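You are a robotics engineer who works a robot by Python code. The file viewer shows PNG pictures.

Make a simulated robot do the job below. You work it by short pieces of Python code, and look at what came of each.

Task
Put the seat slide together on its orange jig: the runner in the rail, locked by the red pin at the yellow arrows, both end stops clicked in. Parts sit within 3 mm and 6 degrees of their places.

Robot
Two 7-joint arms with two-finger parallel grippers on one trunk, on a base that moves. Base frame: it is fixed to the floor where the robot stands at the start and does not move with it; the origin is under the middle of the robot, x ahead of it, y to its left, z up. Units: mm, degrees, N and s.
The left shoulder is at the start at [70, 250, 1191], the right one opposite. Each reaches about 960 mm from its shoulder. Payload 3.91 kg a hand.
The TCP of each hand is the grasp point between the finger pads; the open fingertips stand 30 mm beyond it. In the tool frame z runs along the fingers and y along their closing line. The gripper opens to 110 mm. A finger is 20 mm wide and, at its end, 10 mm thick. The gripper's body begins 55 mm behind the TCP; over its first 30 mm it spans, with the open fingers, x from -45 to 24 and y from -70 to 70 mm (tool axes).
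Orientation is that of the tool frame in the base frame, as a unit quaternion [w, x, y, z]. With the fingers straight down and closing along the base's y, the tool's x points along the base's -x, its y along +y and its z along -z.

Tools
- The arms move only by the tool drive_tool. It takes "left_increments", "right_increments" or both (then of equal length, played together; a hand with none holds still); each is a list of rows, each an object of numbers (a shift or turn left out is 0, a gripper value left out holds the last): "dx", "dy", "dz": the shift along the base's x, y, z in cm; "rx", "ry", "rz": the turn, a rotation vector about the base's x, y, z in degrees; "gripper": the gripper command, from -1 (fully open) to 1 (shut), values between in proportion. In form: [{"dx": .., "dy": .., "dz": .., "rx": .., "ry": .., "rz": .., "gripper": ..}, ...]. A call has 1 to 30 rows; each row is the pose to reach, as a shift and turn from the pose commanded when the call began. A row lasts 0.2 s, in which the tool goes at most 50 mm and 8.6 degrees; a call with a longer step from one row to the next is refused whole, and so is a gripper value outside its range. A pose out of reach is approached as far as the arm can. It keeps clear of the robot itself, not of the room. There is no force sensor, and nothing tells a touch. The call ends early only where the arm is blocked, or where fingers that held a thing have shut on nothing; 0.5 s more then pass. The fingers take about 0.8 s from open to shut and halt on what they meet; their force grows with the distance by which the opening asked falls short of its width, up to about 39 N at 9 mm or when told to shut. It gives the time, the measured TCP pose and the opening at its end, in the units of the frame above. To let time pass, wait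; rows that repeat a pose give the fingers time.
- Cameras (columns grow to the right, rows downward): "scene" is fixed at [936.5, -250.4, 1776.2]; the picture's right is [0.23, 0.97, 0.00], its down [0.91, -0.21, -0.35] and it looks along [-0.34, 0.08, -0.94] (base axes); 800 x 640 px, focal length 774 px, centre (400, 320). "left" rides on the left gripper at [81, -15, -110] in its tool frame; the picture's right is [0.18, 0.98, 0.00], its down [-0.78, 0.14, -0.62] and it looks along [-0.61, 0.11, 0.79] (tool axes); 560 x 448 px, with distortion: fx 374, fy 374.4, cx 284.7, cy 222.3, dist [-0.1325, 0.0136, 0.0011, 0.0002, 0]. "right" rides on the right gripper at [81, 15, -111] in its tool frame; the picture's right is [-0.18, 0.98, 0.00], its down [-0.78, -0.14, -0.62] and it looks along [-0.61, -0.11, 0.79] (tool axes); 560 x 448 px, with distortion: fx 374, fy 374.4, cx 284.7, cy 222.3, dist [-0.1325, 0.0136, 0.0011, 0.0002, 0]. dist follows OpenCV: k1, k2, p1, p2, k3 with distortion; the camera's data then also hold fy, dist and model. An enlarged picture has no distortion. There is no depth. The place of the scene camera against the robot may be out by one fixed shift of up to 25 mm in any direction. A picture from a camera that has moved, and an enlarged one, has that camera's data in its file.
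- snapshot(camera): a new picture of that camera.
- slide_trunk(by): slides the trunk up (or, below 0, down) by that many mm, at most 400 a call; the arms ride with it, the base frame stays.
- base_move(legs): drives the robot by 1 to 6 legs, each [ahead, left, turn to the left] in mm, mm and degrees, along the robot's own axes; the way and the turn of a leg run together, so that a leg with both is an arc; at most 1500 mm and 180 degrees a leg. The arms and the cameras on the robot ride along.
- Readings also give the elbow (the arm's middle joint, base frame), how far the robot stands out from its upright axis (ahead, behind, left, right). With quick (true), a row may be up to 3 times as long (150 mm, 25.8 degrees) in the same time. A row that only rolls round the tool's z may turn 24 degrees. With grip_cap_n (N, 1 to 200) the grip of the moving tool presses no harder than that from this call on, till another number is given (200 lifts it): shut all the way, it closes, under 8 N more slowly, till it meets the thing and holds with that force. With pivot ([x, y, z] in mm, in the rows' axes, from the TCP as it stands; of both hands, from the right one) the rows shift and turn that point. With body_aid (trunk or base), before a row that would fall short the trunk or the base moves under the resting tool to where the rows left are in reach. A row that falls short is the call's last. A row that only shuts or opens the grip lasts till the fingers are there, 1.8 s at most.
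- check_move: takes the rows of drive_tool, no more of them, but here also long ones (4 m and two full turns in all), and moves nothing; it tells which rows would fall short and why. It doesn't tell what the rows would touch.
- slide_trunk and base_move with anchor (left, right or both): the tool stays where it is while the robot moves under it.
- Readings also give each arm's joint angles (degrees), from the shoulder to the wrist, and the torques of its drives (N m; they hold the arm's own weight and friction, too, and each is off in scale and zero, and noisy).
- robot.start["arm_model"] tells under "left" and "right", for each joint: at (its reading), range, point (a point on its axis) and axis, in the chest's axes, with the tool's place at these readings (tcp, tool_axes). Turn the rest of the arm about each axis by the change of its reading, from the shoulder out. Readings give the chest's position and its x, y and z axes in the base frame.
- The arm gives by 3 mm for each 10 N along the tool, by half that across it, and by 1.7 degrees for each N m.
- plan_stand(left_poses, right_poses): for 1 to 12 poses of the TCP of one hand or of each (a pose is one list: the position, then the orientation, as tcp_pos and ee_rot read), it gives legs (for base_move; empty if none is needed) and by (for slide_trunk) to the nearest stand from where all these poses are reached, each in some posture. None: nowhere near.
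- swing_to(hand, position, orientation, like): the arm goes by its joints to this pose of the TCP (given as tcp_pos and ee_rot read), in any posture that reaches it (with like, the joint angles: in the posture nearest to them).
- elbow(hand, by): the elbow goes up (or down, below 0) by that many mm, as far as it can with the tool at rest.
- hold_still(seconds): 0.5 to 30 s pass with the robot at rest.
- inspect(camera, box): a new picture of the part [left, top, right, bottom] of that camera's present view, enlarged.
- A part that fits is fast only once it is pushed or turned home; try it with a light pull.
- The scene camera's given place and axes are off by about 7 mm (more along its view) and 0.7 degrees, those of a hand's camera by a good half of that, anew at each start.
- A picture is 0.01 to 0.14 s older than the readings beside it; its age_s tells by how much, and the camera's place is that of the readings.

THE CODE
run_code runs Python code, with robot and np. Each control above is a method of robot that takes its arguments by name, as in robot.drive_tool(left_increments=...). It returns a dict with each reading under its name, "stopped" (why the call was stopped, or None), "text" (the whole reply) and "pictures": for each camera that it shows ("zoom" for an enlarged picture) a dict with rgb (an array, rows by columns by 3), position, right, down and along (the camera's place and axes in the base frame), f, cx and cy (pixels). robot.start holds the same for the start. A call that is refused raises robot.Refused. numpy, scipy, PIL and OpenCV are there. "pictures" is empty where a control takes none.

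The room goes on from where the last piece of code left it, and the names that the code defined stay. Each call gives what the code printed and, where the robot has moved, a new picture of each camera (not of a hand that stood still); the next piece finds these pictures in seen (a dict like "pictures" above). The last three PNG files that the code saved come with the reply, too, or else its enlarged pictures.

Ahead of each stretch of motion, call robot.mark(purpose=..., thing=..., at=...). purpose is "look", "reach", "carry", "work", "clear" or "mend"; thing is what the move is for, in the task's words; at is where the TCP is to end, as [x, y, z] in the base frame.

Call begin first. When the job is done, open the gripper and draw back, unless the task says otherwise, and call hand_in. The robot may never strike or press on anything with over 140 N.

Request:
begin()

```text
The code runs in /workdir/runs/start0.
clock: 0.0
left_tcp_pos: [529.1, 91.6, 1140.5]
left_ee_rot: [-0.001, 0.0, 1.0, 0.001]
left_width: 109.8
left_joint angles: [85.9, 27.0, -62.9, 105.0, 92.9, -115.2, 77.7]
left_joint torques: [23.14, 0.68, 12.1, 0.51, 0.32, 0.07, 0.15]
left_elbow: [435.5, 415.3, 1175.6]
right_tcp_pos: [422.8, -394.5, 1200.9]
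right_ee_rot: [-0.001, -0.001, 1.0, 0.001]
right_width: 110.0
right_joint angles: [-5.8, 119.0, 22.8, 118.8, -57.3, 88.8, -144.2]
right_joint torques: [10.37, 15.0, 7.83, -4.91, 0.04, -0.04, 0.13]
right_elbow: [109.1, -596.2, 1386.2]
trunk travel left (down, up): [-626.0, 314.0]
robot x, y, heading: [-2.4, -2.4, 0.1]
stands out: [576.0, 290.0, 494.0, 685.0]
chest position: [4.1, -1.2, 1190.5]
chest axes: [[1.0, 0.0, -0.0033], [0.0, 1.0, 0.001], [0.0033, -0.001, 1.0]]
at 0 s; pictures: scene, right, left
```

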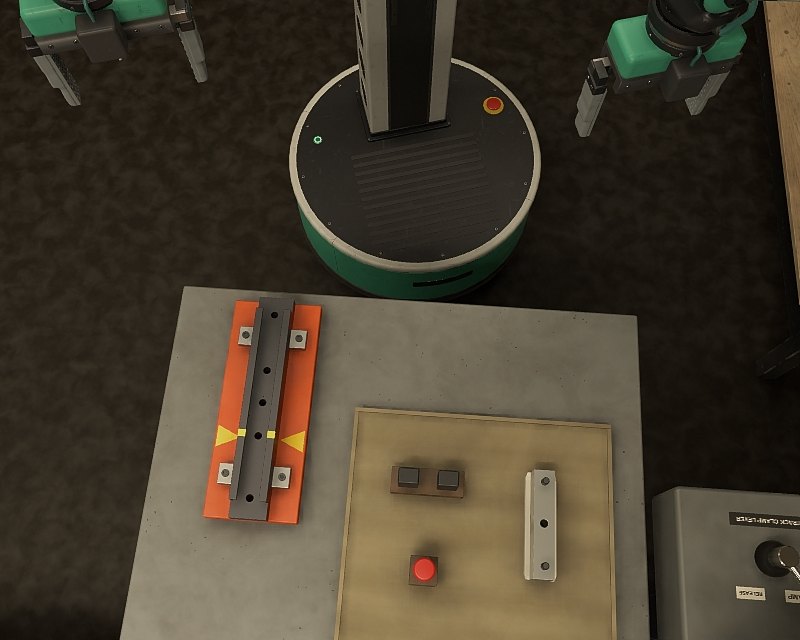

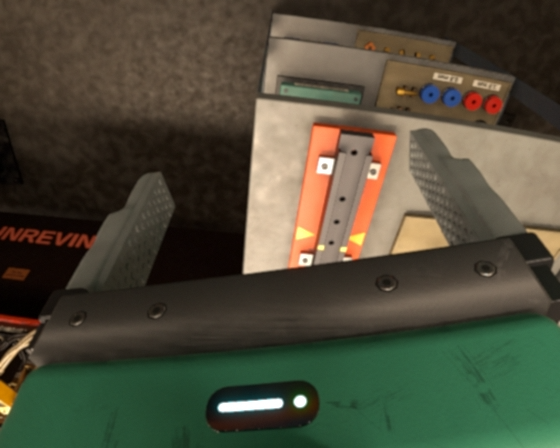

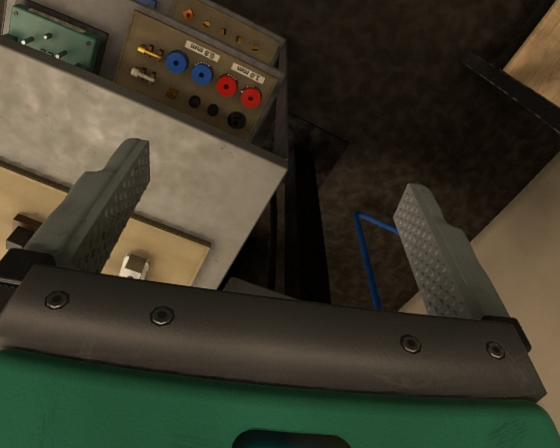

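```python
from PIL import Image
import cv2
print(robot.start.keys())
for k,v in robot.start['pictures'].items():
    print(k,{a:(b if a!='rgb' else b.shape) for a,b in v.items()})
r1=robot.inspect(camera='scene',box=[180,280,360,424])
r2=robot.inspect(camera='scene',box=[170,400,350,544])
r3=robot.inspect(camera='scene',box=[380,440,580,600])
```

```text
dict_keys(['stopped', 'text', 'clock', 'left_tcp_pos', 'left_ee_rot', 'left_width', 'left_joint angles', 'left_joint torques', 'left_elbow', 'right_tcp_pos', 'right_ee_rot', 'right_width', 'right_joint angles', 'right_joint torques', 'right_elbow', 'trunk travel left (down, up)', 'robot x, y, heading', 'stands out', 'chest position', 'chest axes', 'pictures', 'arm_model'])
scene {'position': array([ 936.5, -250.4, 1776.2]), 'right': array([0.2279, 0.9737, 0.    ]), 'down': array([ 0.9108, -0.2132, -0.3534]), 'along': array([-0.3441,  0.0806, -0.9355]), 'f': 773.6, 'cx': 400.0, 'cy': 320.0, 'age_s': 0.041, 'rgb': (640, 800, 3)}
right {'position': array([ 344.1, -379.6, 1312. ]), 'right': array([0.1774, 0.9841, 0.001 ]), 'down': array([ 0.7762, -0.1404,  0.6147]), 'along': array([ 0.6051, -0.1083, -0.7887]), 'f': 374.0, 'cx': 284.7, 'cy': 222.3, 'fy': 374.4, 'dist': array([-0.1325,  0.0136,  0.0011,  0.0002,  0.    ]), 'model': 'radial', 'age_s': 0.055, 'rgb': (448, 560, 3)}
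left {'position': array([ 448.2,   78.9, 1251.3]), 'right': array([-1.782e-01,  9.840e-01,  7.000e-04]), 'down': array([0.7763, 0.1402, 0.6147]), 'along': array([ 0.6048,  0.1101, -0.7888]), 'f': 374.0, 'cx': 284.7, 'cy': 222.3, 'fy': 374.4, 'dist': array([-0.1325,  0.0136,  0.0011,  0.0002,  0.    ]), 'model': 'radial', 'age_s': 0.043, 'rgb': (448, 560, 3)}
at 0 s; pictures: 002_zoom.png, 003_zoom.png, 004_zoom.png
```

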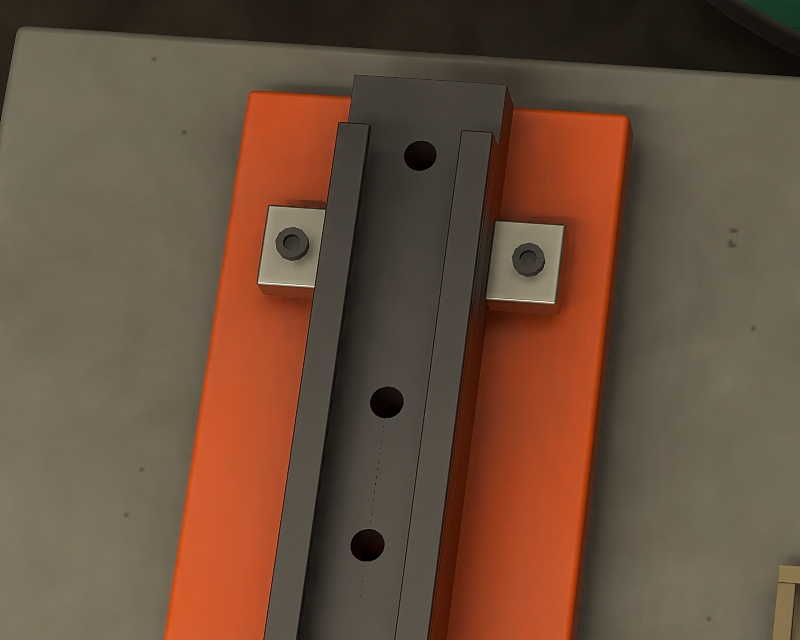

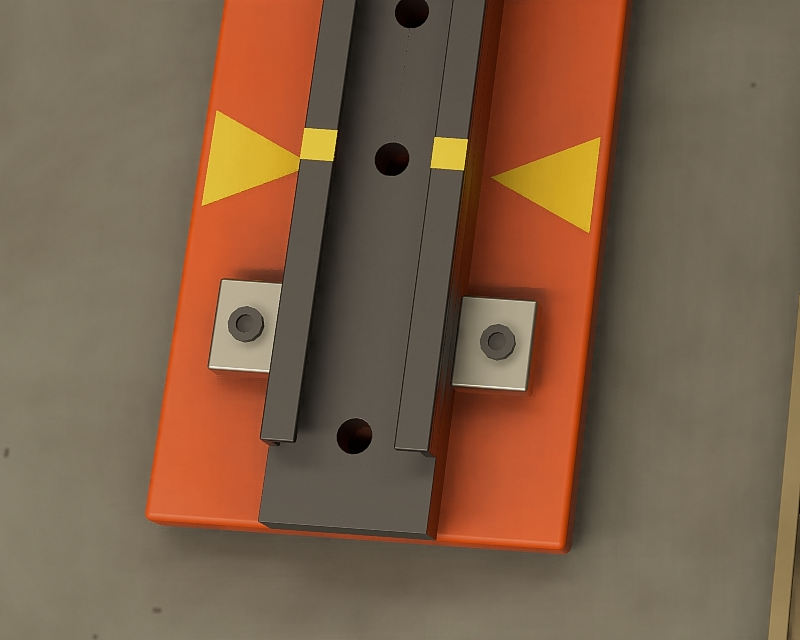

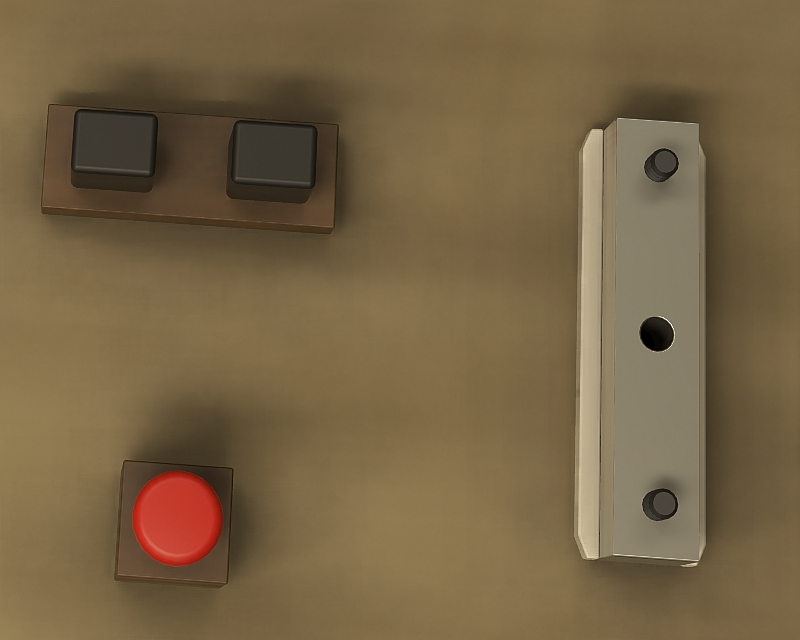

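```python
r4=robot.inspect(camera='right',box=[270,110,420,230])
r5=robot.inspect(camera='right',box=[265,180,390,280])
r6=robot.inspect(camera='left',box=[0,170,170,306])
for r in (r1,r2,r3,r4,r5,r6):
    v=r['pictures']['zoom']; print({a:(b if a!='rgb' else b.shape) for a,b in v.items()})
print(robot.start['arm_model'])
```

```text
{'position': array([ 936.5, -250.4, 1776.2]), 'right': array([0.2279, 0.9737, 0.    ]), 'down': array([ 0.9108, -0.2132, -0.3534]), 'along': array([-0.3441,  0.0806, -0.9355]), 'f': 3438.2, 'cx': 977.8, 'cy': 177.8, 'age_s': 0.041, 'rgb': (640, 800, 3)}
{'position': array([ 936.5, -250.4, 1776.2]), 'right': array([0.2279, 0.9737, 0.    ]), 'down': array([ 0.9108, -0.2132, -0.3534]), 'along': array([-0.3441,  0.0806, -0.9355]), 'f': 3438.2, 'cx': 1022.2, 'cy': -355.6, 'age_s': 0.041, 'rgb': (640, 800, 3)}
{'position': array([ 936.5, -250.4, 1776.2]), 'right': array([0.2279, 0.9737, 0.    ]), 'down': array([ 0.9108, -0.2132, -0.3534]), 'along': array([-0.3441,  0.0806, -0.9355]), 'f': 3094.4, 'cx': 80.0, 'cy': -480.0, 'age_s': 0.041, 'rgb': (640, 800, 3)}
{'position': array([ 344.1, -379.6, 1312. ]), 'right': array([0.1774, 0.9841, 0.001 ]), 'down': array([ 0.7762, -0.1404,  0.6147]), 'along': array([ 0.6051, -0.1083, -0.7887]), 'f': 1347.1, 'cx': 55.3, 'cy': 417.3, 'age_s': 0.055, 'rgb': (445, 560, 3)}
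{'position': array([ 344.1, -379.6, 1312. ]), 'right': array([0.1774, 0.9841, 0.001 ]), 'down': array([ 0.7762, -0.1404,  0.6147]), 'along': array([ 0.6051, -0.1083, -0.7887]), 'f': 1645.4, 'cx': 88.5, 'cy': 188.3, 'age_s': 0.055, 'rgb': (445, 560, 3)}
{'position': array([ 448.2,   78.9, 1251.3]), 'right': array([-1.782e-01,  9.840e-01,  7.000e-04]), 'down': array([0.7763, 0.1402, 0.6147]), 'along': array([ 0.6048,  0.1101, -0.7888]), 'f': 1058.4, 'cx': 888.7, 'cy': 174.3, 'age_s': 0.043, 'rgb': (445, 560, 3)}
{'left': {'at': [85.88, 27.05, -62.94, 104.99, 92.91, -115.24, 77.69], 'range': [[-66.0, 170.0], [-23.0, 147.0], [-147.0, 147.0], [2.0, 144.0], [-164.0, 164.0], [-115.0, 115.0], [-172.0, 172.0]], 'point': [[66.1, 175.6, 0.4], [66.1, 251.2, 0.3], [172.7, 305.8, -7.1], [430.2, 417.3, -15.8], [472.2, 317.4, 35.9], [520.2, 95.1, 143.7], [520.5, 95.1, 88.7]], 'axis': [[0.0, -1.0, 0.001], [0.0686, 0.001, 0.9976], [-0.8885, -0.4547, 0.0615], [0.1453, -0.4061, -0.9022], [-0.1906, 0.8833, -0.4283], [-0.977, -0.2133, -0.0051], [-0.0054, 0.001, 1.0]], 'slides': [False, False, False, False, False, False, False], 'tcp': [521.2, 94.9, -46.3], 'tool_axes': [[-1.0, -0.0001, -0.0054], [-0.0001, 1.0, -0.001], [0.0054, -0.001, -1.0]]}, 'right': {'at': [-5.8, 119.01, 22.79, 118.76, -57.34, 88.85, -144.2], 'range': [[-66.0, 170.0], [-23.0, 147.0], [-147.0, 147.0], [2.0, 144.0], [-164.0, 164.0], [-115.0, 115.0], [-172.0, 172.0]], 'point': [[66.1, -173.2, 0.7], [66.1, -248.8, 0.8], [71.8, -353.6, 58.8], [104.1, -594.6, 199.1], [210.0, -538.8, 208.1], [414.0, -391.5, 204.0], [414.2, -391.6, 149.0]], 'axis': [[0.0, -1.0, 0.001], [-0.9952, 0.0001, 0.0977], [0.0474, -0.8741, 0.4835], [-0.3067, 0.4479, 0.8398], [0.8106, 0.5854, -0.0163], [-0.5856, 0.8106, -0.0036], [0.0053, -0.0007, -1.0]], 'slides':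 [False, False, False, False, False, False, False], 'tcp': [415.0, -391.6, 14.0], 'tool_axes': [[-1.0, -0.0008, -0.0053], [-0.0008, 1.0, -0.0007], [0.0053, -0.0007, -1.0]]}}
at 0 s; pictures: 005_zoom.png, 006_zoom.png, 007_zoom.png
```

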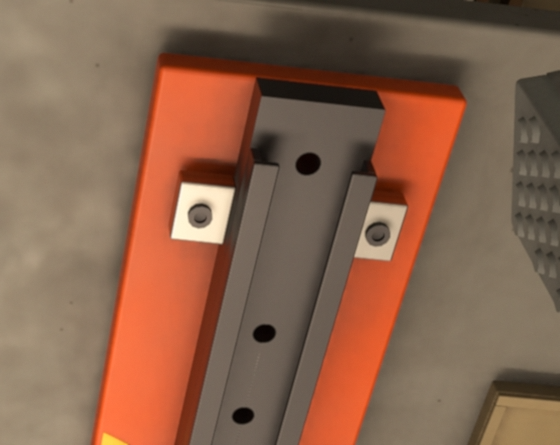

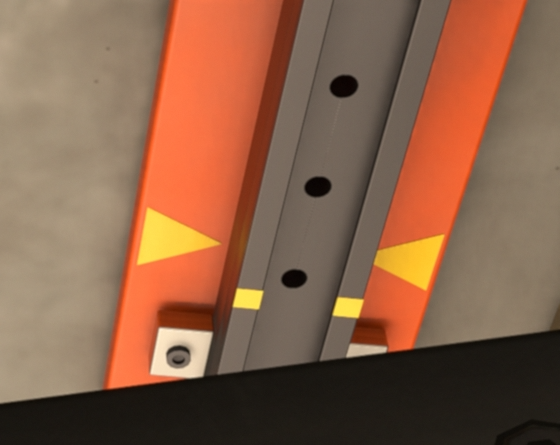

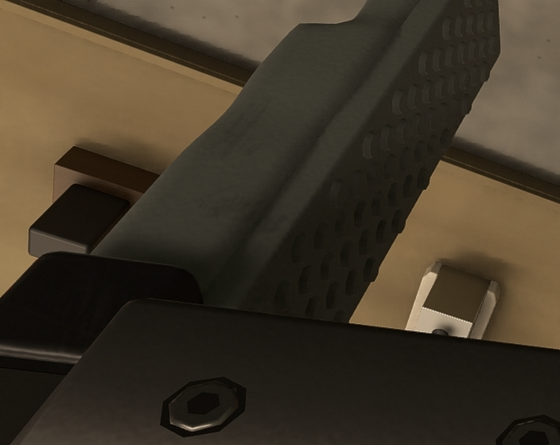

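```python
np.set_printoptions(precision=2,suppress=True,linewidth=160)
from scipy.spatial.transform import Rotation as Rot
def Z(r): return r['pictures']['zoom']
def ray(c,u,v):
    if 'dist' in c:
        K=np.array([[c['f'],0,c['cx']],[0,c['fy'],c['cy']],[0,0,1]])
        x,y=cv2.undistortPointsIter(np.array([[[u,v]]],float),K,np.array(c['dist']),None,None,(3,100,1e-9))[0,0]
    else:
        x=(u-c['cx'])/c['f']; y=(v-c['cy'])/c.get('fy',c['f'])
    d=np.array(c['along'])+x*np.array(c['right'])+y*np.array(c['down'])
    return np.array(c['position'],float),d/np.linalg.norm(d)
def onz(c,u,v,z):
    p,d=ray(c,u,v); return p+d*(z-p[2])/d[2]
def tri(*obs):
    A=np.zeros((3,3));b=np.zeros(3);R=[]
    for c,u,v in obs:
        p,d=ray(c,u,v);M=np.eye(3)-np.outer(d,d);A+=M;b+=M@p;R.append((p,M))
    X=np.linalg.solve(A,b)
    return X,[M@(X-p) for p,M in R]
def proj(c,X):
    d=np.array(X,float)-c['position'];z=d@c['along'];x=d@c['right']/z;y=d@c['down']/z
    if 'dist' in c:
        k1,k2,p1,p2,k3=c['dist'];r2=x*x+y*y;s=1+k1*r2+k2*r2*r2+k3*r2**3
        x,y=x*s+2*p1*x*y+p2*(r2+2*x*x),y*s+p1*(r2+2*y*y)+2*p2*x*y
    return np.array([c['cx']+c['f']*x,c['cy']+c.get('fy',c['f'])*y])
S1,S2,S3,R4,R5,L6=[Z(r) for r in (r1,r2,r3,r4,r5,r6)]
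pairs={'h0':((S1,420,156),(R4,308,163.5)),'h1':((S1,386.5,402),(R4,264,333)),'h2':((S1,367,545),(R4,243,415)),
'h3':((S2,391.5,159),(R5,294,278)),
'boltA':((S1,291,241),(R4,199.5,216)),'boltB':((S1,528,258),(R4,377,235)),
'floorcornerL':((S1,355,75),(R4,261,96)),'floorcornerR':((S1,506,85),(R4,384,109)),
'lipLout':((S1,338,122),(R4,254,164)),'lipLin':((S1,369,124),(R4,278,166)),'lipRin':((S1,461,130),(R4,353,174)),'lipRout':((S1,492,132),(R4,375,176)),
'jigL':((S1,250,92),(R4,160,66)),'jigR':((S1,629,117),(R4,465,100)),
'arrowRtop':((S2,600,137),(R5,444,235)),'arrowLtop':((S2,217,110),(R5,148,207)),'boltC':((S2,245,323),(R5,178,357)),
'runnerTL':((S3,617,119),(L6,423,309)),'runnerTR':((S3,699,123),(L6,473,323)),'blockTL':((S3,49,104),(L6,55,164))}
for k,o in pairs.items():
    X,e=tri(*o);print(k,X,e[0])
```

```text
h0 [ 571.28 -327.16  892.76] [ 0.98 -4.8  -0.01]
h1 [ 638.84 -348.02  893.28] [ 0.78 -4.79  0.24]
h2 [ 676.42 -359.55  893.31] [ 0.66 -4.65  0.36]
h3 [ 714.1  -371.11  893.65] [ 0.57 -4.64  0.47]
boltA [ 586.47 -366.1   890.42] [ 0.73 -4.87  0.32]
boltB [ 606.19 -303.97  889.21] [ 1.1  -4.93 -0.14]
floorcornerL [ 543.43 -340.79  892.97] [ 0.96 -5.01  0.06]
floorcornerR [ 555.86 -300.47  891.92] [ 1.2  -4.95 -0.27]
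lipLout [ 561.45 -346.27  905.32] [ 0.88 -4.88  0.13]
lipLin [ 563.84 -338.29  904.84] [ 0.95 -4.99  0.07]
lipRin [ 571.4  -313.93  904.68] [ 1.05 -4.73 -0.12]
lipRout [ 573.77 -306.2   904.01] [ 1.17 -5.08 -0.19]
jigL [ 534.23 -372.26  876.68] [ 0.78 -5.14  0.32]
jigR [ 566.18 -269.41  874.59] [ 1.4  -5.04 -0.5 ]
arrowRtop [ 717.37 -318.44  878.39] [ 0.86 -4.75  0.12]
arrowLtop [ 686.61 -416.01  879.22] [ 0.37 -4.66  0.73]
boltC [ 746.47 -415.13  890.39] [ 0.33 -4.59  0.76]
runnerTL [825.91 -69.35 907.47] [0.4  0.77 0.11]
runnerTR [832.01 -47.43 906.88] [0.27 0.56 0.1 ]
blockTL [ 782.44 -223.25  890.82] [ 0.09  0.11 -0.01]
at 0 s; pictures: none, as the robot has not moved
```

```python
print('table',onz(robot.start['pictures']['scene'],184,287,868),onz(robot.start['pictures']['scene'],637,316,868))
print('pedestal',onz(robot.start['pictures']['scene'],675,488,868))
for n,(u,v,z) in dict(runnerhole=(657,334,907),rTL=(617,119,907),rTR=(699,123,907),rBL=(613,555,907),rBR=(699,560,907),pin=(177,518,925),stopA=(115,141,910),stopB=(274,153,910)).items():
    print(n,onz(S3,u,v,z))
print('h4',onz(S2,354,436,893.5),onz(S2,260,521,893.5),onz(S2,431,533,893.5))
Sa=Z(robot.inspect(camera='scene',box=[476,465,609,571]))
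Sb=Z(robot.inspect(camera='scene',box=[10,0,230,176]))
Sc=Z(robot.inspect(camera='scene',box=[560,10,760,170]))
```

```text
table [ 495.85 -430.16  868.  ] [665.12 119.24 868.  ]
pedestal [877.92  90.93 868.  ]
runnerhole [884.09 -76.23 907.  ]
rTL [825.47 -70.05 907.  ]
rTR [831.76 -48.04 907.  ]
rBL [ 936.33 -104.39  907.  ]
rBR [942.77 -82.44 907.  ]
pin [ 901.46 -216.04  925.  ]
stopA [ 799.88 -208.38  910.  ]
stopB [ 813.16 -166.14  910.  ]
h4 [ 781.38 -387.31  893.5 ] [ 796.72 -413.59  893.5 ] [ 809.37 -372.41  893.5 ]
at 0 s; pictures: 008_zoom.png, 009_zoom.png, 010_zoom.png
```

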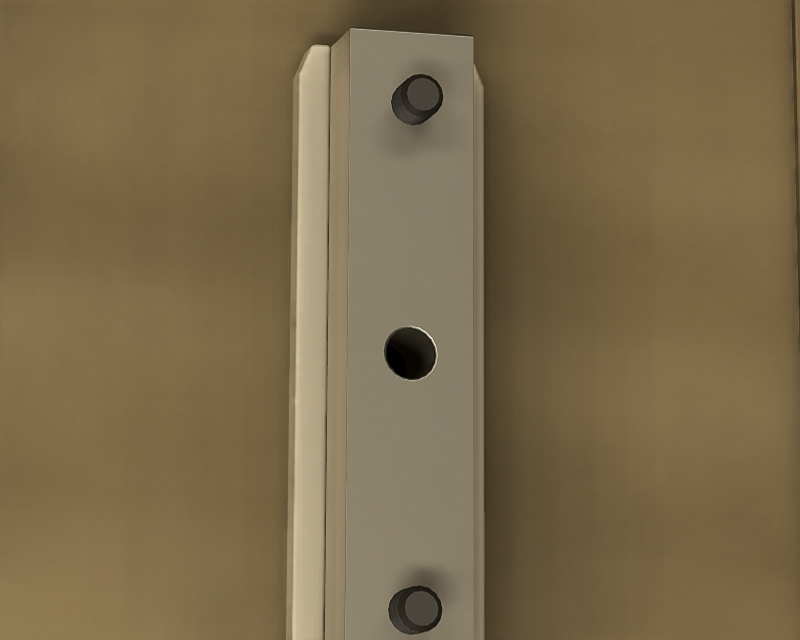

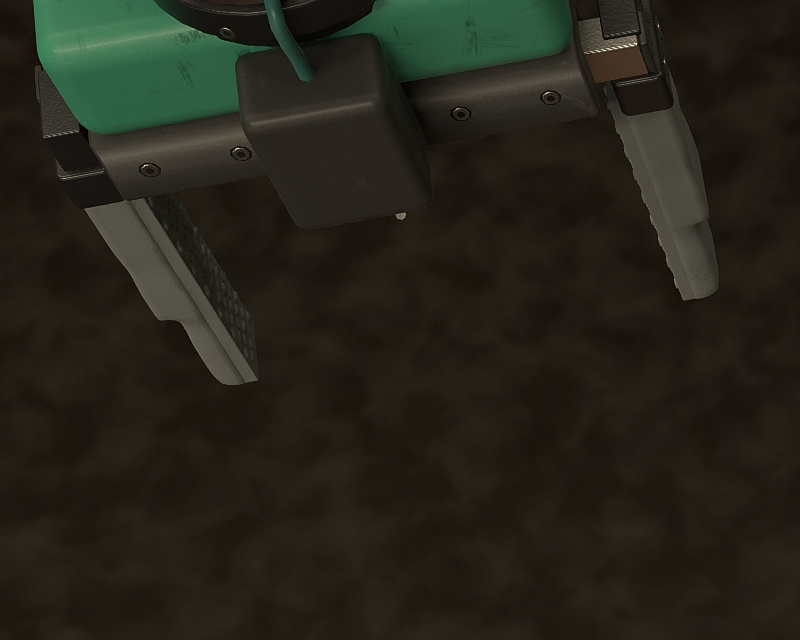

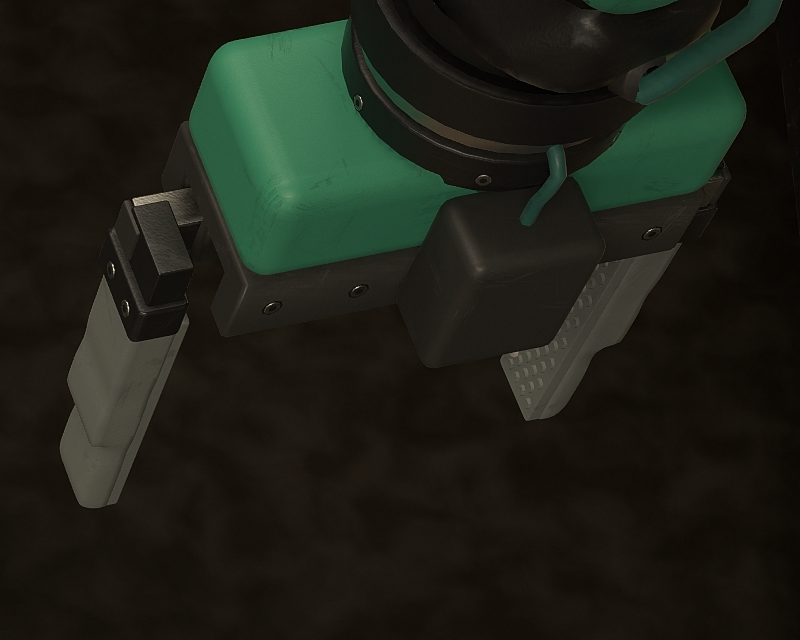

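```python
for c,u,v,z in [(Sb,258,379,1170.9),(Sb,683,299,1170.9),(Sc,117,501,1110.5),(Sc,526,419,1110.5)]:
    print(onz(c,u,v,z))
def Rdown(yaw):
    return Rot.from_euler('z',yaw,degrees=True)*Rot.from_quat([0,1,0,0])
def q_of(R):
    x,y,z,w=R.as_quat();return [w,x,y,z]
def R_of(q): return Rot.from_quat([q[1],q[2],q[3],q[0]])
q=q_of(Rdown(-17.2))
poses=[[884,-85,925]+q,[860,-420,940]+q,[901,-225,940]+q,[901,-225,1000]+q,[884,-85,1000]+q,[571,-332,935]+q,[571,-332,1000]+q,[714,-376,990]+q]
r=robot.plan_stand(right_poses=poses);print(r['text'] if isinstance(r,dict) else r)
Rf1=Z(robot.inspect(camera='right',box=[90,160,215,260]))
Rf2=Z(robot.inspect(camera='right',box=[385,115,510,215]))
```

```text
[ 435.93 -439.54 1170.9 ]
[ 436.09 -329.71 1170.9 ]
[ 540.83   38.78 1110.5 ]
[ 541.17  148.25 1110.5 ]
legs: [[225.0, 0.0, 0.0]]
by: 0.0
at 0 s; pictures: scene, 012_zoom.png, 013_zoom.png
```

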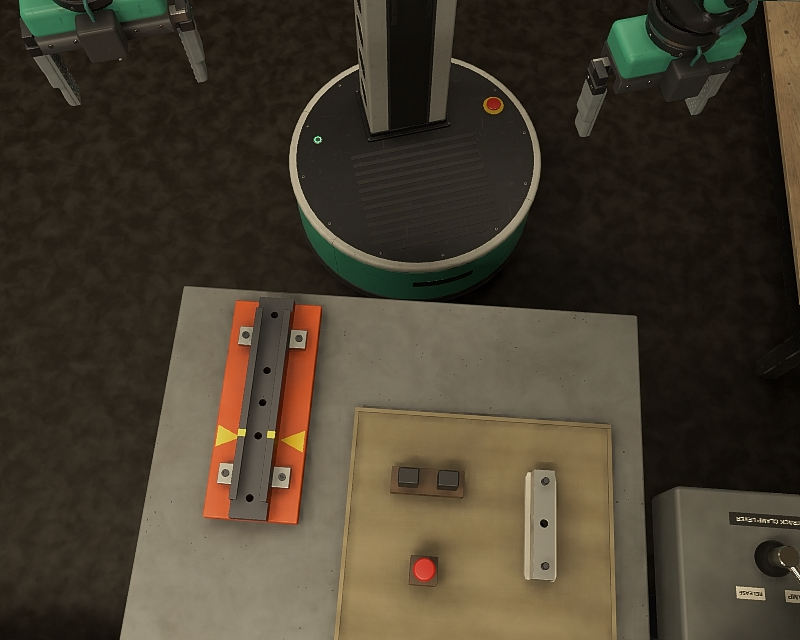

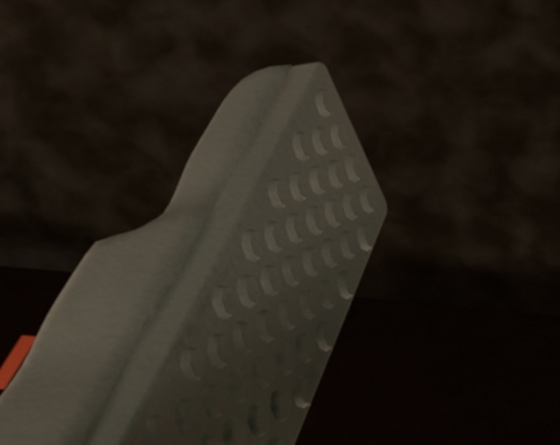

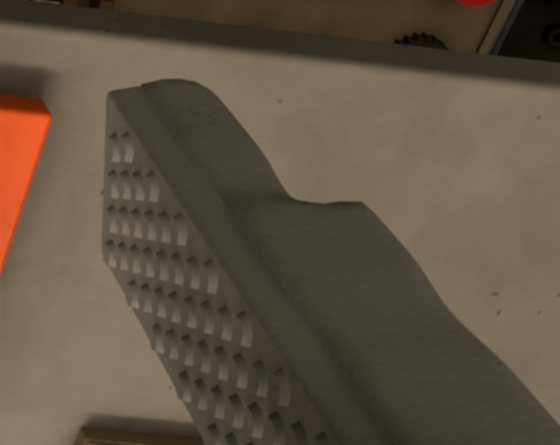

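```python
robot.mark(purpose='reach',thing='runner',at=[648,-394,1201])
r=robot.base_move(legs=[[225,0,0]])
print(r['text'])
last=r
```

```text
clock: 2.5
left_tcp_pos: [756.9, 91.1, 1141.0]
left_ee_rot: [-0.001, 0.001, 1.0, 0.001]
left_width: 109.8
left_joint angles: [85.9, 27.0, -63.0, 105.0, 92.9, -115.3, 77.7]
left_joint torques: [23.45, 1.22, 11.93, 0.4, 0.22, 0.07, 0.11]
left_elbow: [665.9, 413.7, 1172.3]
right_tcp_pos: [648.9, -394.7, 1201.8]
right_ee_rot: [-0.001, 0.0, 1.0, 0.001]
right_width: 110.0
right_joint angles: [-5.8, 119.0, 22.8, 118.7, -57.3, 88.9, -144.2]
right_joint torques: [9.89, 14.81, 7.78, -5.08, 0.0, -0.15, 0.12]
right_elbow: [333.7, -596.9, 1390.4]
trunk travel left (down, up): [-626.0, 314.0]
robot x, y, heading: [227.8, -2.3, -0.0]
stands out: [576.0, 290.0, 493.0, 685.0]
chest position: [232.7, -1.3, 1190.4]
chest axes: [[1.0, -0.0032, -0.0029], [0.0032, 1.0, 0.0011], [0.0029, -0.0011, 1.0]]
at 3 s; pictures: scene, right, left
```

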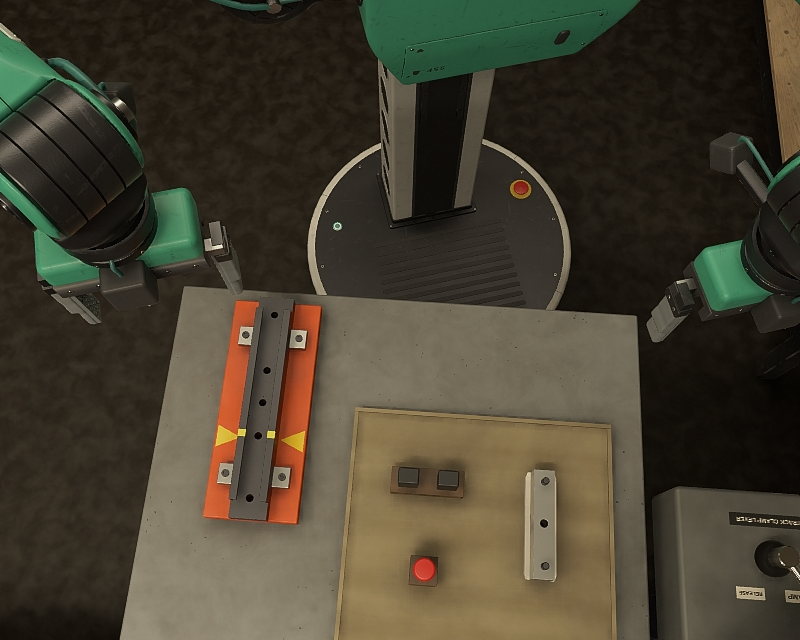

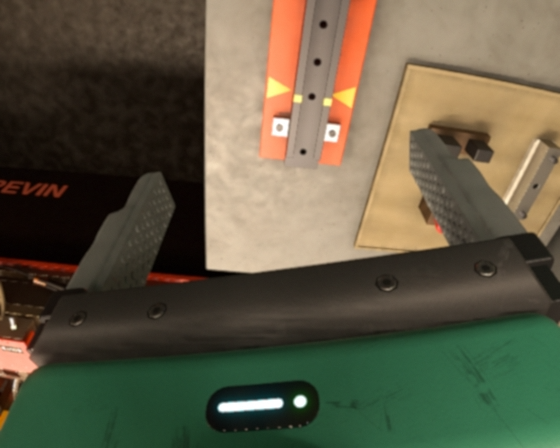

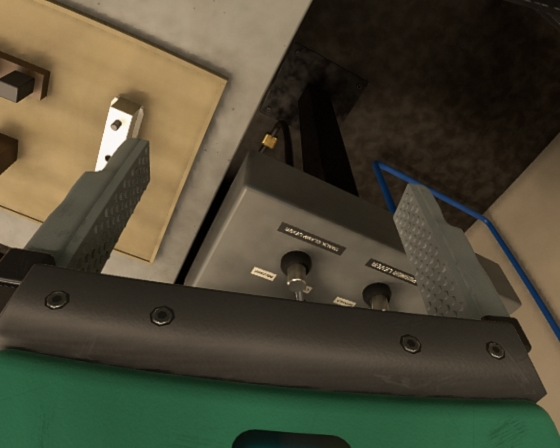

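```python
for k in ('right','left'):
    print(k,{a:(b if a!='rgb' else b.shape) for a,b in seen[k].items()})
    print(seen[k]['position']-robot.start['pictures'][k]['position'])
P1=dict(seen)
R1a=Z(robot.inspect(camera='right',box=[245,75,370,175]))
R1b=Z(robot.inspect(camera='right',box=[410,115,560,235]))
L1a=Z(robot.inspect(camera='left',box=[0,45,170,181]))
```

```text
right {'position': array([ 569.3, -381. , 1312.1]), 'right': array([0.18, 0.98, 0.  ]), 'down': array([ 0.78, -0.14,  0.61]), 'along': array([ 0.6 , -0.11, -0.79]), 'f': 374.0, 'cx': 284.7, 'cy': 222.3, 'fy': 374.4, 'dist': array([-0.13,  0.01,  0.  ,  0.  ,  0.  ]), 'model': 'radial', 'age_s': 0.052, 'rgb': (448, 560, 3)}
[225.2  -1.4   0.1]
left {'position': array([ 675.7,   76.6, 1250.3]), 'right': array([-0.18,  0.98,  0.  ]), 'down': array([0.78, 0.14, 0.61]), 'along': array([ 0.6 ,  0.11, -0.79]), 'f': 374.0, 'cx': 284.7, 'cy': 222.3, 'fy': 374.4, 'dist': array([-0.13,  0.01,  0.  ,  0.  ,  0.  ]), 'model': 'radial', 'age_s': 0.04, 'rgb': (448, 560, 3)}
[227.5  -2.3  -1. ]
at 3 s; pictures: 017_zoom.png, 018_zoom.png, 019_zoom.png
```

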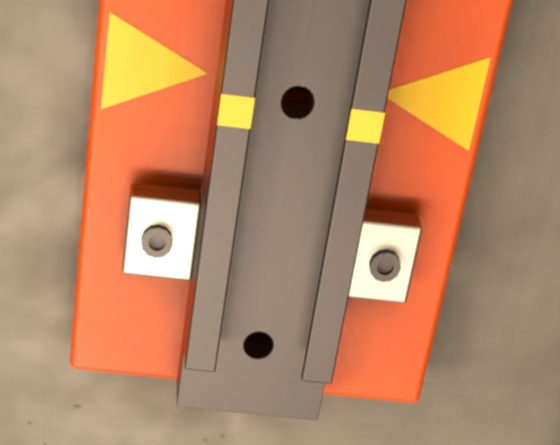

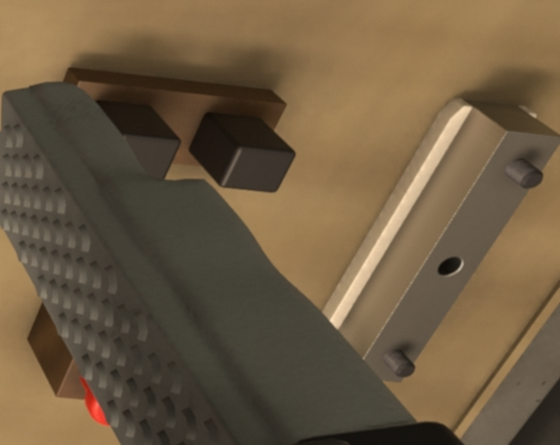

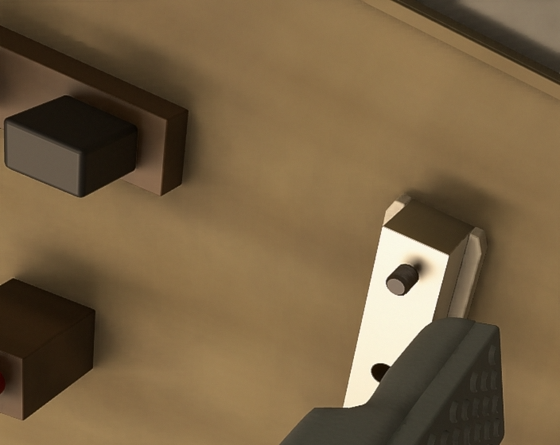

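```python
from scipy.optimize import least_squares
def camR(c):
    M=np.array([c['right'],c['down'],c['along']]).T
    U,_,Vt=np.linalg.svd(M);return Rot.from_matrix(U@Vt)
POSE={}
def addpose(name,hand,r,cam):
    POSE[name]=dict(hand=hand,p=np.array(r[hand+'_tcp_pos'],float),R=R_of(r[hand+'_ee_rot']),cp=np.array(cam['position']),cR=camR(cam),w=r[hand+'_width'])
addpose('r0','right',robot.start,robot.start['pictures']['right']);addpose('l0','left',robot.start,robot.start['pictures']['left'])
addpose('r1','right',last,P1['right']);addpose('l1','left',last,P1['left'])
MN={}
for h,t in (('right',[81,15,-111]),('left',[81,-15,-110])):
    Rs=Rot.concatenate([v['R'].inv()*v['cR'] for v in POSE.values() if v['hand']==h]);MN[h]=(np.array(t,float),Rs.mean())
    print(h,Rs.mean().as_matrix().T.round(4).tolist())
OBS=[]  # (pose, point, x, y, sigma)
def ob(pose,c,pts,sig=1.2):
    for n,(u,v) in pts.items():
        p,d=ray(c,u,v);M=np.array([c['right'],c['down'],c['along']]).T;dd=np.linalg.solve(M,d)
        OBS.append((pose,n,dd[0]/dd[2],dd[1]/dd[2],sig/c['f']))
for k,o in pairs.items():
    ob('scene',o[0][0],{k:o[0][1:]}); ob('l0' if o[1][0] is L6 else 'r0',o[1][0],{k:o[1][1:]})
OBS=[o for o in OBS if o[1] not in('jigL','jigR')]
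ob('scene',S2,dict(h4=(354,436),boltD=(497.5,341),arrowLbot=(202,206),arrowRbot=(589.5,233),farL=(260,521),farR=(431,533),flipLout=(261,438),flipLin=(296,440),flipRin=(395,448),flipRout=(430,450)))
ob('r0',R5,dict(arrowLbot=(138,265),arrowRbot=(426,291),h1=(343.5,86),h2=(317.5,186.5)))
ob('r1',R1a,dict(h3=(297.5,102),h4=(258.5,345),boltC=(157,242),boltD=(385,267),arrowLtop=(110,12),arrowLbot=(101,109),arrowRtop=(490,57),arrowRbot=(469,151),farL=(177,406),farR=(318,420),flipLout=(185,368),flipLin=(215,371),flipRin=(302,380),flipRout=(331,383)))
ob('r1',P1['right'],dict(h1=(323,24.5),h2=(317,62)),0.7)
ob('scene',S3,dict(rhole=(657,334),runnerBL=(613,555),runnerBR=(699,560),stud1=(666,161),stud2=(664.5,503),blockTR=(338,125),blockBR=(332,227),pblkTR=(233,468),pblkBR=(228,585),pblkTL=(123,460)))
ob('r1',R1b,dict(rhole=(450,266),runnerTL=(507,131),stud1=(533,178),stud2=(406,369),blockTR=(286,103)))
ob('l1',L1a,dict(runnerTL=(384,226),runnerTR=(449,256),stud1=(397,286),blockTR=(167,120),blockBR=(161,196),pblkTR=(22,358),pblkBR=(23,419)))
# fingertip corners, in the tool frame: name ('tool',pose,sx,sy)
ob('r0',Rf1,{('tool','r0',1,-1):(324,62),('tool','r0',-1,-1):(388,210)},3)
ob('r0',Rf2,{('tool','r0',1,1):(108,93),('tool','r0',-1,1):(103,254)},3)
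ob('scene',Sb,{('tool','r0',-1,-1):(258,380),('tool','r0',-1,1):(683,299)},3)
ob('scene',Sc,{('tool','l0',-1,-1):(117,502),('tool','l0',-1,1):(526,420)},3)
ob('l0',robot.start['pictures']['left'],{('tool','l0',1,-1):(148.5,141),('tool','l0',-1,-1):(150.5,179),('tool','l0',1,1):(408,183),('tool','l0',-1,1):(392.5,217)},1.5)
def BA(verbose=True):
    names=sorted({o[1] for o in OBS if isinstance(o[1],str)})
    names=[n for n in names if len({o[0] for o in OBS if o[1]==n})>1]
    obs=[o for o in OBS if not isinstance(o[1],str) or o[1] in names]
    pn=list(POSE);sc=robot.start['pictures']['scene'];sR=camR(sc)
    d2=np.pi/180
    def unpack(x):
        C={'scene':(sc['position']+x[0:3],(Rot.from_rotvec(x[3:6]*d2)*sR).as_matrix())};T={};M={}
        for h,i in (('right',6),('left',12)): M[h]=(MN[h][0]+x[i:i+3],Rot.from_rotvec(x[i+3:i+6]*d2)*MN[h][1])
        for j,n in enumerate(pn):
            v=POSE[n];y=x[20+6*j:26+6*j];p=v['p']+y[:3];R=Rot.from_rotvec(y[3:]*d2)*v['R'];T[n]=(p,R)
            C[n]=(p+R.apply(M[v['hand']][0]),(R*M[v['hand']][1]).as_matrix())
        X=dict(zip(names,x[20+6*len(pn):].reshape(-1,3)))
        return C,T,M,X
    x0=np.zeros(20+6*len(pn)+3*len(names));C,T,M,X=unpack(x0)
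    for i,n in enumerate(names):
        A=np.zeros((3,3));b=np.zeros(3)
        for o in obs:
            if o[1]==n:
                p,R=C[o[0]];d=R@np.array([o[2],o[3],1]);d/=np.linalg.norm(d);m=np.eye(3)-np.outer(d,d);A+=m;b+=m@p
        x0[20+6*len(pn)+3*i:][:3]=np.linalg.solve(A,b)
    def res(x):
        C,T,M,X=unpack(x);r=[]
        for o in obs:
            if isinstance(o[1],str): P=X[o[1]]
            else:
                _,k,sx,sy=o[1];P=T[k][0]+T[k][1].apply([sx*(10+x[18]),sy*POSE[k]['w']/2,30+x[19]])
            p,R=C[o[0]];d=R.T@(P-p);r+=[(d[0]/d[2]-o[2])/o[4],(d[1]/d[2]-o[3])/o[4]]
        r+=list(x[0:3]/14)+list(x[3:6]/0.5)+list(x[6:9]/2.5)+list(x[9:12]/0.3)+list(x[12:15]/2.5)+list(x[15:18]/0.3)+[x[18]/1,x[19]/0.5]
        for j,n in enumerate(pn):
            v=POSE[n];y=x[20+6*j:26+6*j];p,R=T[n];t,Rm=MN[v['hand']]
            r+=list(y[:3]/v.get('sp',0.9))+list(y[3:]/0.12)+list((p+R.apply(t)-v['cp'])/0.9)+list((R*Rm*v['cR'].inv()).as_rotvec()/d2/0.1)
        for g in LEVEL:
            zs=np.array([X[n][2] for n in g if n in X])
            if len(zs)>1:r+=list((zs-zs.mean())/0.15)
        return np.array(r)
    s=least_squares(res,x0,loss='soft_l1',f_scale=2)
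    C,T,M,X=unpack(s.x)
    if verbose:
        print('scene',s.x[:6],'\nright',s.x[6:12],'\nleft',s.x[12:18],s.x[18:20])
        for j,n in enumerate(pn):print(n,s.x[20+6*j:26+6*j])
        e=s.fun[:2*len(obs)].reshape(-1,2);print('rms',np.sqrt((e**2).mean()),[(o[0],o[1],ee.round(1).tolist()) for o,ee in zip(obs,e) if np.abs(ee).max()>2])
    return C,T,M,X
LEVEL=[['h0','h1','h2','h3','h4','farL','farR','floorcornerL','floorcornerR'],['lipLout','lipLin','lipRin','lipRout','flipLout','flipLin','flipRin','flipRout'],['arrowLtop','arrowLbot','arrowRtop','arrowRbot'],['runnerTL','runnerTR','rhole','runnerBL','runnerBR'],['blockTL','blockTR','blockBR','blockBL'],['pblkTR','pblkBR','pblkTL'],['stud1','stud2']]
C,T,M,X=BA()
for k,v in X.items():print(k,v)
```

```text
right [[-0.1804, 0.9836, 0.0], [-0.7749, -0.1421, -0.6159], [-0.6058, -0.1111, 0.7878]]
left [[0.1778, 0.9841, 0.0014], [-0.7753, 0.1409, -0.6157], [-0.6061, 0.1083, 0.788]]
scene [-1.13 -7.31 13.33  0.16 -0.52  0.19] 
right [ 1.02 -0.81 -3.35 -0.28  0.08 -0.08] 
left [ 1.39  3.02  2.81  0.26  0.37 -0.19] [-0.41  0.03]
r0 [ 1.03  0.62 -0.14  0.    0.01  0.02]
l0 [-0.03  0.83  0.13 -0.02  0.   -0.01]
r1 [ 0.7  -0.48 -0.29  0.04  0.01 -0.01]
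l1 [-0.33  0.02 -0.32 -0.03  0.01 -0.  ]
rms 0.3848863842635737 []
arrowLbot [ 714.81 -427.01  875.01]
arrowLtop [ 689.83 -419.33  875.  ]
arrowRbot [ 745.18 -327.63  875.03]
arrowRtop [ 720.22 -320.15  875.02]
blockBR [ 838.39 -155.87  880.22]
blockTL [ 785.4  -227.89  880.23]
blockTR [ 810.27 -147.04  880.24]
boltA [ 587.94 -368.79  887.  ]
boltB [ 607.49 -305.73  886.83]
boltC [ 750.67 -418.31  886.56]
boltD [ 770.01 -355.16  887.14]
farL [ 801.85 -421.63  890.18]
farR [ 814.5  -379.99  890.16]
flipLin [ 785.9  -407.58  902.35]
flipLout [ 783.4  -416.05  902.34]
flipRin [ 793.44 -383.39  902.34]
flipRout [ 795.93 -375.01  902.34]
floorcornerL [ 544.19 -343.16  890.17]
floorcornerR [ 556.56 -302.33  890.16]
h0 [ 572.3  -329.34  890.17]
h1 [ 640.94 -350.4   890.19]
h2 [ 679.1  -362.08  890.19]
h3 [ 717.35 -373.66  890.18]
h4 [ 786.21 -394.72  890.19]
lipLin [ 564.78 -340.65  902.34]
lipLout [ 562.39 -348.78  902.36]
lipRin [ 572.27 -316.01  902.36]
lipRout [ 574.64 -308.11  902.33]
pblkBR [ 926.54 -210.61  910.17]
pblkTR [ 897.81 -202.04  910.21]
rhole [889.04 -76.39 896.6 ]
runnerTL [828.7  -70.14 896.57]
runnerTR [835.16 -47.8  896.57]
stud1 [844.66 -62.74 907.78]
stud2 [932.87 -89.6  907.75]
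at 3 s; pictures: none, as the robot has not moved
```

```python
from scipy.spatial.transform import Slerp
CMD=dict(p=T['r1'][0].copy(),R=Rdown(0),g=-1.0)
LOG=[]
def gw(w): return 1-w/55
def make_rows(pts,R=None,g=None,v=200,blend=40,gspan=(0,0.8),rspan=(0,1),nmin=2):
    P=[CMD['p']]+[np.array(p,float) for p in pts];path=[P[0]]
    for i in range(1,len(P)-1):
        a,b=P[i-1]-P[i],P[i+1]-P[i];la,lb=np.linalg.norm(a),np.linalg.norm(b)
        A=P[i]+a/la*min(blend,la*.5);B=P[i]+b/lb*min(blend,lb*.5)
        path+=[(1-t)**2*A+2*t*(1-t)*P[i]+t*t*B for t in np.linspace(0,1,15)]
    path=np.array(path+[P[-1]]);s=np.r_[0,np.cumsum(np.linalg.norm(np.diff(path,axis=0),axis=1)+1e-9)]
    rv=np.zeros(3) if R is None else (R*CMD['R'].inv()).as_rotvec(degrees=True)
    n=int(min(30,max(nmin,np.ceil(1.5*s[-1]/(v*.2)),np.ceil(1.5*np.linalg.norm(rv)/7/(rspan[1]-rspan[0])))))
    rows=[]
    for i in range(1,n+1):
        t=i/n;u=t*t*(3-2*t);p=np.array([np.interp(u*s[-1],s,path[:,k]) for k in range(3)])-P[0]
        ur=np.clip((u-rspan[0])/(rspan[1]-rspan[0]),0,1)
        row=dict(zip(('dx','dy','dz','rx','ry','rz'),map(float,np.r_[p/10,rv*ur])))
        if g is not None: row['gripper']=float(CMD['g']+(g-CMD['g'])*np.clip((t-gspan[0])/(gspan[1]-gspan[0]),0,1))
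        rows.append(row)
    return rows
def show(r):
    p=np.array(r['right_tcp_pos']);R=R_of(r['right_ee_rot'])
    print('t',r['clock'],'stop',r['stopped'],'tcp',p,'cmd',CMD['p'],'err',p-CMD['p'],'rot err',(R*CMD['R'].inv()).as_rotvec(degrees=True),'w',r['right_width'])
    print('  q',r['right_joint angles'],'tau',r['right_joint torques'],'chest',r['chest position'])
def play(rows,**kw):
    global last
    r=robot.drive_tool(right_increments=rows,**kw);e=rows[-1]
    CMD['p']=CMD['p']+10*np.array([e.get(k,0) for k in('dx','dy','dz')]);CMD['R']=Rot.from_rotvec([e.get(k,0) for k in('rx','ry','rz')],degrees=True)*CMD['R']
    for e in rows:
        if 'gripper' in e:CMD['g']=e['gripper']
    last=r;LOG.append((dict(CMD),r));show(r)
    if r['stopped']:print(r['text'])
    return r
def go(pts,R=None,g=None,kw={},**k): return play(make_rows(pts,R,g,**k),**kw)
ax=np.array([np.cos(np.radians(-17)),np.sin(np.radians(-17)),0]);ay=np.array([-ax[1],ax[0],0]);az=np.array([0,0,1.])
G=X['rhole']-15*ax+16*az
rows=make_rows([G+az*95-ay*20,G+az*50],Rdown(-17),gw(50),v=230,blend=80)
print(G,len(rows));print(robot.check_move(right_increments=rows)['text'])
def absrow(p,yaw=-17): 
    d=(np.array(p)-CMD['p'])/10;rv=(Rdown(yaw)*CMD['R'].inv()).as_rotvec(degrees=True);return dict(dx=d[0],dy=d[1],dz=d[2],rx=rv[0],ry=rv[1],rz=rv[2])
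seq=[G+az*50,G,G+az*100,[840,-411,1010],[840,-411,936],[703,-369,936],[703,-369,1000],[905,-220,1000],[905,-220,945],[717,-374,1000],[805,-210,960],[805,-210,920],[572,-329,980],[572,-329,935]]
print(robot.check_move(right_increments=[absrow(p) for p in seq])['text'])
```

```text
[874.69 -72.   912.6 ] 16
right hand would fall short: row 11, 12, 13, 14, 15, 16 (row 11: joint 1, 2 at its end (1 is at the shoulder); short by 28.0 mm and 1.0 degrees; another posture of the arm reaches the last pose; with body_aid the robot looks for a place from which the rows are in reach)
right hand would fall short: row 1, 2, 3, 4, 8, 9, 12 (row 1: joint 1, 2 at its end (1 is at the shoulder); short by 125.0 mm and 4.0 degrees; another posture of the arm reaches the last pose; with body_aid the robot looks for a place from which the rows are in reach)
at 3 s; pictures: scene
```

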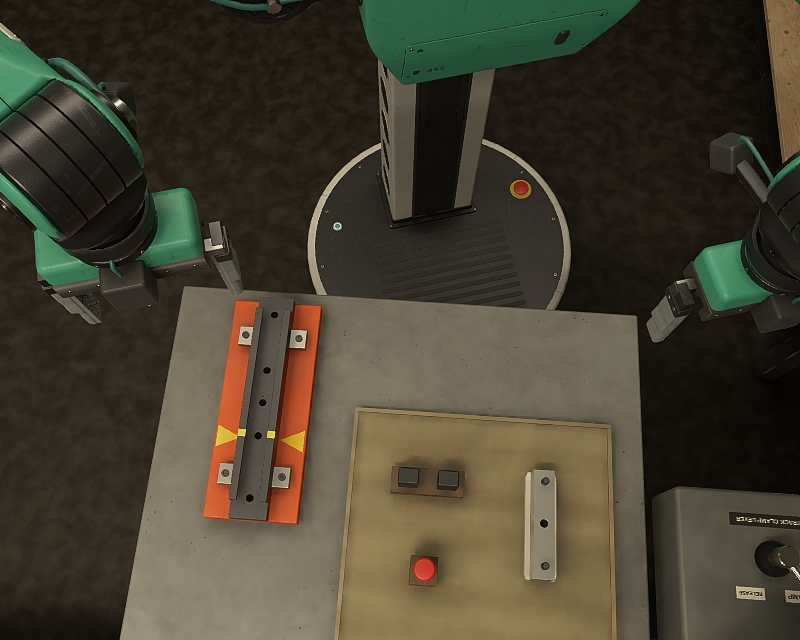

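```python
AM=robot.start['arm_model']['right'];rng=np.array(AM['range'])
def FK(q,r=None):
    r=r or last
    R=np.eye(3);t=np.zeros(3);pts=[]
    for i in range(7):
        a=np.array(AM['axis'][i]);a=a/np.linalg.norm(a);p=np.array(AM['point'][i]);pts.append(R@p+t)
        Ri=Rot.from_rotvec(a*np.radians(q[i]-AM['at'][i])).as_matrix();t=t+R@(p-Ri@p);R=R@Ri
    Cx=np.array(r['chest axes']).T;c=np.array(r['chest position'])
    return c+Cx@(R@np.array(AM['tcp'])+t),Rot.from_matrix(Cx@R@np.array(AM['tool_axes']).T),[c+Cx@p for p in pts]
print(FK(last['right_joint angles'])[0])
def IK(p,R,q0,w=0.02):
    mid=rng.mean(1);half=(rng[:,1]-rng[:,0])/2
    def f(q):
        a,b,_=FK(q);return np.r_[a-p,(b*R.inv()).as_rotvec(degrees=True)*3,0.5*((q-mid)/half)**3]
    s=least_squares(f,np.clip(q0,rng[:,0]+1,rng[:,1]-1),bounds=(rng[:,0],rng[:,1]));return s.x,np.linalg.norm(s.fun[:6])
rs=np.random.RandomState(0);sol=[]
for i in range(14):
    q,e=IK(G+az*50,Rdown(-17),rs.uniform(rng[:,0],rng[:,1]))
    if e<1 and not any(np.abs(q-s).max()<5 for s in sol):sol.append(q);print(q,FK(q)[2][3])
for s in sol:
    q=s;print('---')
    for p in seq[1:]:
        q,e=IK(np.array(p),Rdown(-17),q);print(np.array(p),q.round(0),round(e,1),FK(q)[2][3].round(0))
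```

```text
[ 646.55 -394.43 1203.  ]
[  93.72   21.44 -101.36   82.69  -85.21   80.56 -102.67] [ 676.44 -379.46 1211.57]
[ 91.1   21.87 -97.4   82.72  91.93 -83.21  77.48] [ 676.07 -382.12 1195.57]
---
[874.69 -72.   912.6 ] [  88.   21. -101.   81.  -90.   79. -103.] 0.0 [ 678. -377. 1176.]
[ 874.69  -72.   1012.6 ] [  99.   21. -102.   83.  -80.   83. -103.] 0.0 [ 673. -380. 1247.]
[ 840 -411 1010] [  97.   60.  -98.   92.  -87.   88. -132.] 0.0 [ 514. -587. 1213.]
[ 840 -411  936] [  87.   59.  -95.   91.  -92.   82. -132.] 0.0 [ 517. -585. 1176.]
[ 703 -369  936] [  81.   72.  -90.  119.  -97.   84. -116.] 0.0 [ 438. -625. 1168.]
[ 703 -369 1000] [  92.   72.  -93.  120.  -90.   89. -116.] 0.0 [ 436. -626. 1196.]
[ 905 -220 1000] [  97.   36. -101.   82.  -84.   84. -118.] 0.0 [ 632. -468. 1226.]
[ 905 -220  945] [  91.   35. -100.   81.  -88.   81. -117.] 0.0 [ 635. -467. 1192.]
[ 717 -374 1000] [  93.   71.  -94.  117.  -90.   89. -118.] 0.0 [ 443. -623. 1197.]
[ 805 -210  960] [  93.   44. -100.  103.  -90.   82. -104.] 0.0 [ 599. -513. 1204.]
[ 805 -210  920] [  88.   43. -100.  102.  -94.   80. -104.] 0.0 [ 601. -512. 1178.]
[ 572 -329  980] [  79.   81.  -83.  143.  -94.   89. -102.] 0.0 [ 375. -643. 1178.]
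[ 572 -329  935] [  68.   81.  -81.  142. -102.   85. -102.] 0.0 [ 377. -642. 1162.]
---
[874.69 -72.   912.6 ] [ 85.  22. -96.  81.  87. -82.  77.] 0.0 [ 675. -380. 1158.]
[ 874.69  -72.   1012.6 ] [ 97.  22. -98.  83.  97. -85.  77.] 0.0 [ 674. -382. 1232.]
[ 840 -411 1010] [ 95.  60. -95.  92.  92. -89.  48.] 0.0 [ 514. -587. 1207.]
[ 840 -411  936] [ 84.  60. -91.  91.  87. -84.  48.] 0.0 [ 515. -586. 1166.]
[ 703 -369  936] [ 78.  72. -87. 119.  83. -85.  64.] 0.0 [ 437. -625. 1163.]
[ 703 -369 1000] [ 91.  73. -91. 120.  90. -90.  64.] 0.0 [ 436. -626. 1193.]
[ 905 -220 1000] [ 94.  36. -97.  82.  94. -86.  63.] 0.0 [ 632. -470. 1214.]
[ 905 -220  945] [ 88.  36. -95.  81.  89. -83.  63.] 0.0 [ 633. -469. 1177.]
[ 717 -374 1000] [ 91.  71. -92. 117.  90. -89.  62.] 0.0 [ 443. -624. 1194.]
[ 805 -210  960] [ 91.  44. -97. 103.  89. -83.  76.] 0.0 [ 599. -515. 1193.]
[ 805 -210  920] [ 85.  44. -96. 102.  85. -82.  76.] 0.0 [ 599. -513. 1165.]
[ 572 -329  980] [ 78.  81. -82. 143.  86. -89.  78.] 0.0 [ 375. -643. 1177.]
[ 572 -329  935] [ 66.  81. -79. 142.  78. -85.  78.] 0.0 [ 376. -642. 1160.]
at 3 s; pictures: none, as the robot has not moved
```

```python
W=np.array([820,-140,1030.]);qW,e=IK(W,Rdown(-17),sol[0]);print(qW,e)
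q0=np.array(last['right_joint angles'])
for t in np.linspace(0,1,11):
    p,R,pts=FK(q0+(qW-q0)*t);print(round(t,1),p,R.apply([0,0,1]),pts[3])
```

```text
[ 102.32   33.81 -102.31   98.31  -80.58   83.3  -100.33] 0.00043057552060518005
0.0 [ 646.55 -394.43 1203.  ] [ 0.  0. -1.] [ 335.47 -596.49 1388.49]
0.1 [ 645.2  -440.89 1181.23] [ 0.04  0.13 -0.99] [ 303.86 -623.75 1335.15]
0.2 [ 650.4  -464.67 1146.26] [ 0.07  0.25 -0.96] [ 293.57 -641.72 1275.16]
0.3 [ 665.93 -463.09 1105.99] [ 0.08  0.37 -0.93] [ 305.53 -649.86 1216.29]
0.4 [ 690.91 -436.99 1068.83] [ 0.06  0.46 -0.89] [ 337.93 -647.99 1166.18]
0.5 [ 720.71 -390.65 1040.88] [ 0.01  0.51 -0.86] [ 386.46 -636.31 1131.34]
0.6 [ 749.41 -331.26 1024.27] [-0.04  0.52 -0.85] [ 444.88 -615.33 1116.34]
0.7 [ 772.66 -267.8  1017.42] [-0.09  0.47 -0.88] [ 505.85 -585.87 1123.34]
0.8 [ 789.7  -209.65 1016.95] [-0.11  0.36 -0.93] [ 561.88 -548.97 1151.87]
0.9 [ 803.7  -165.12 1020.65] [-0.09  0.2  -0.98] [ 606.19 -505.82 1199.02]
1.0 [ 820. -140. 1030.] [ 0.  0. -1.] [ 633.47 -457.69 1259.88]
at 3 s; pictures: none, as the robot has not moved
```

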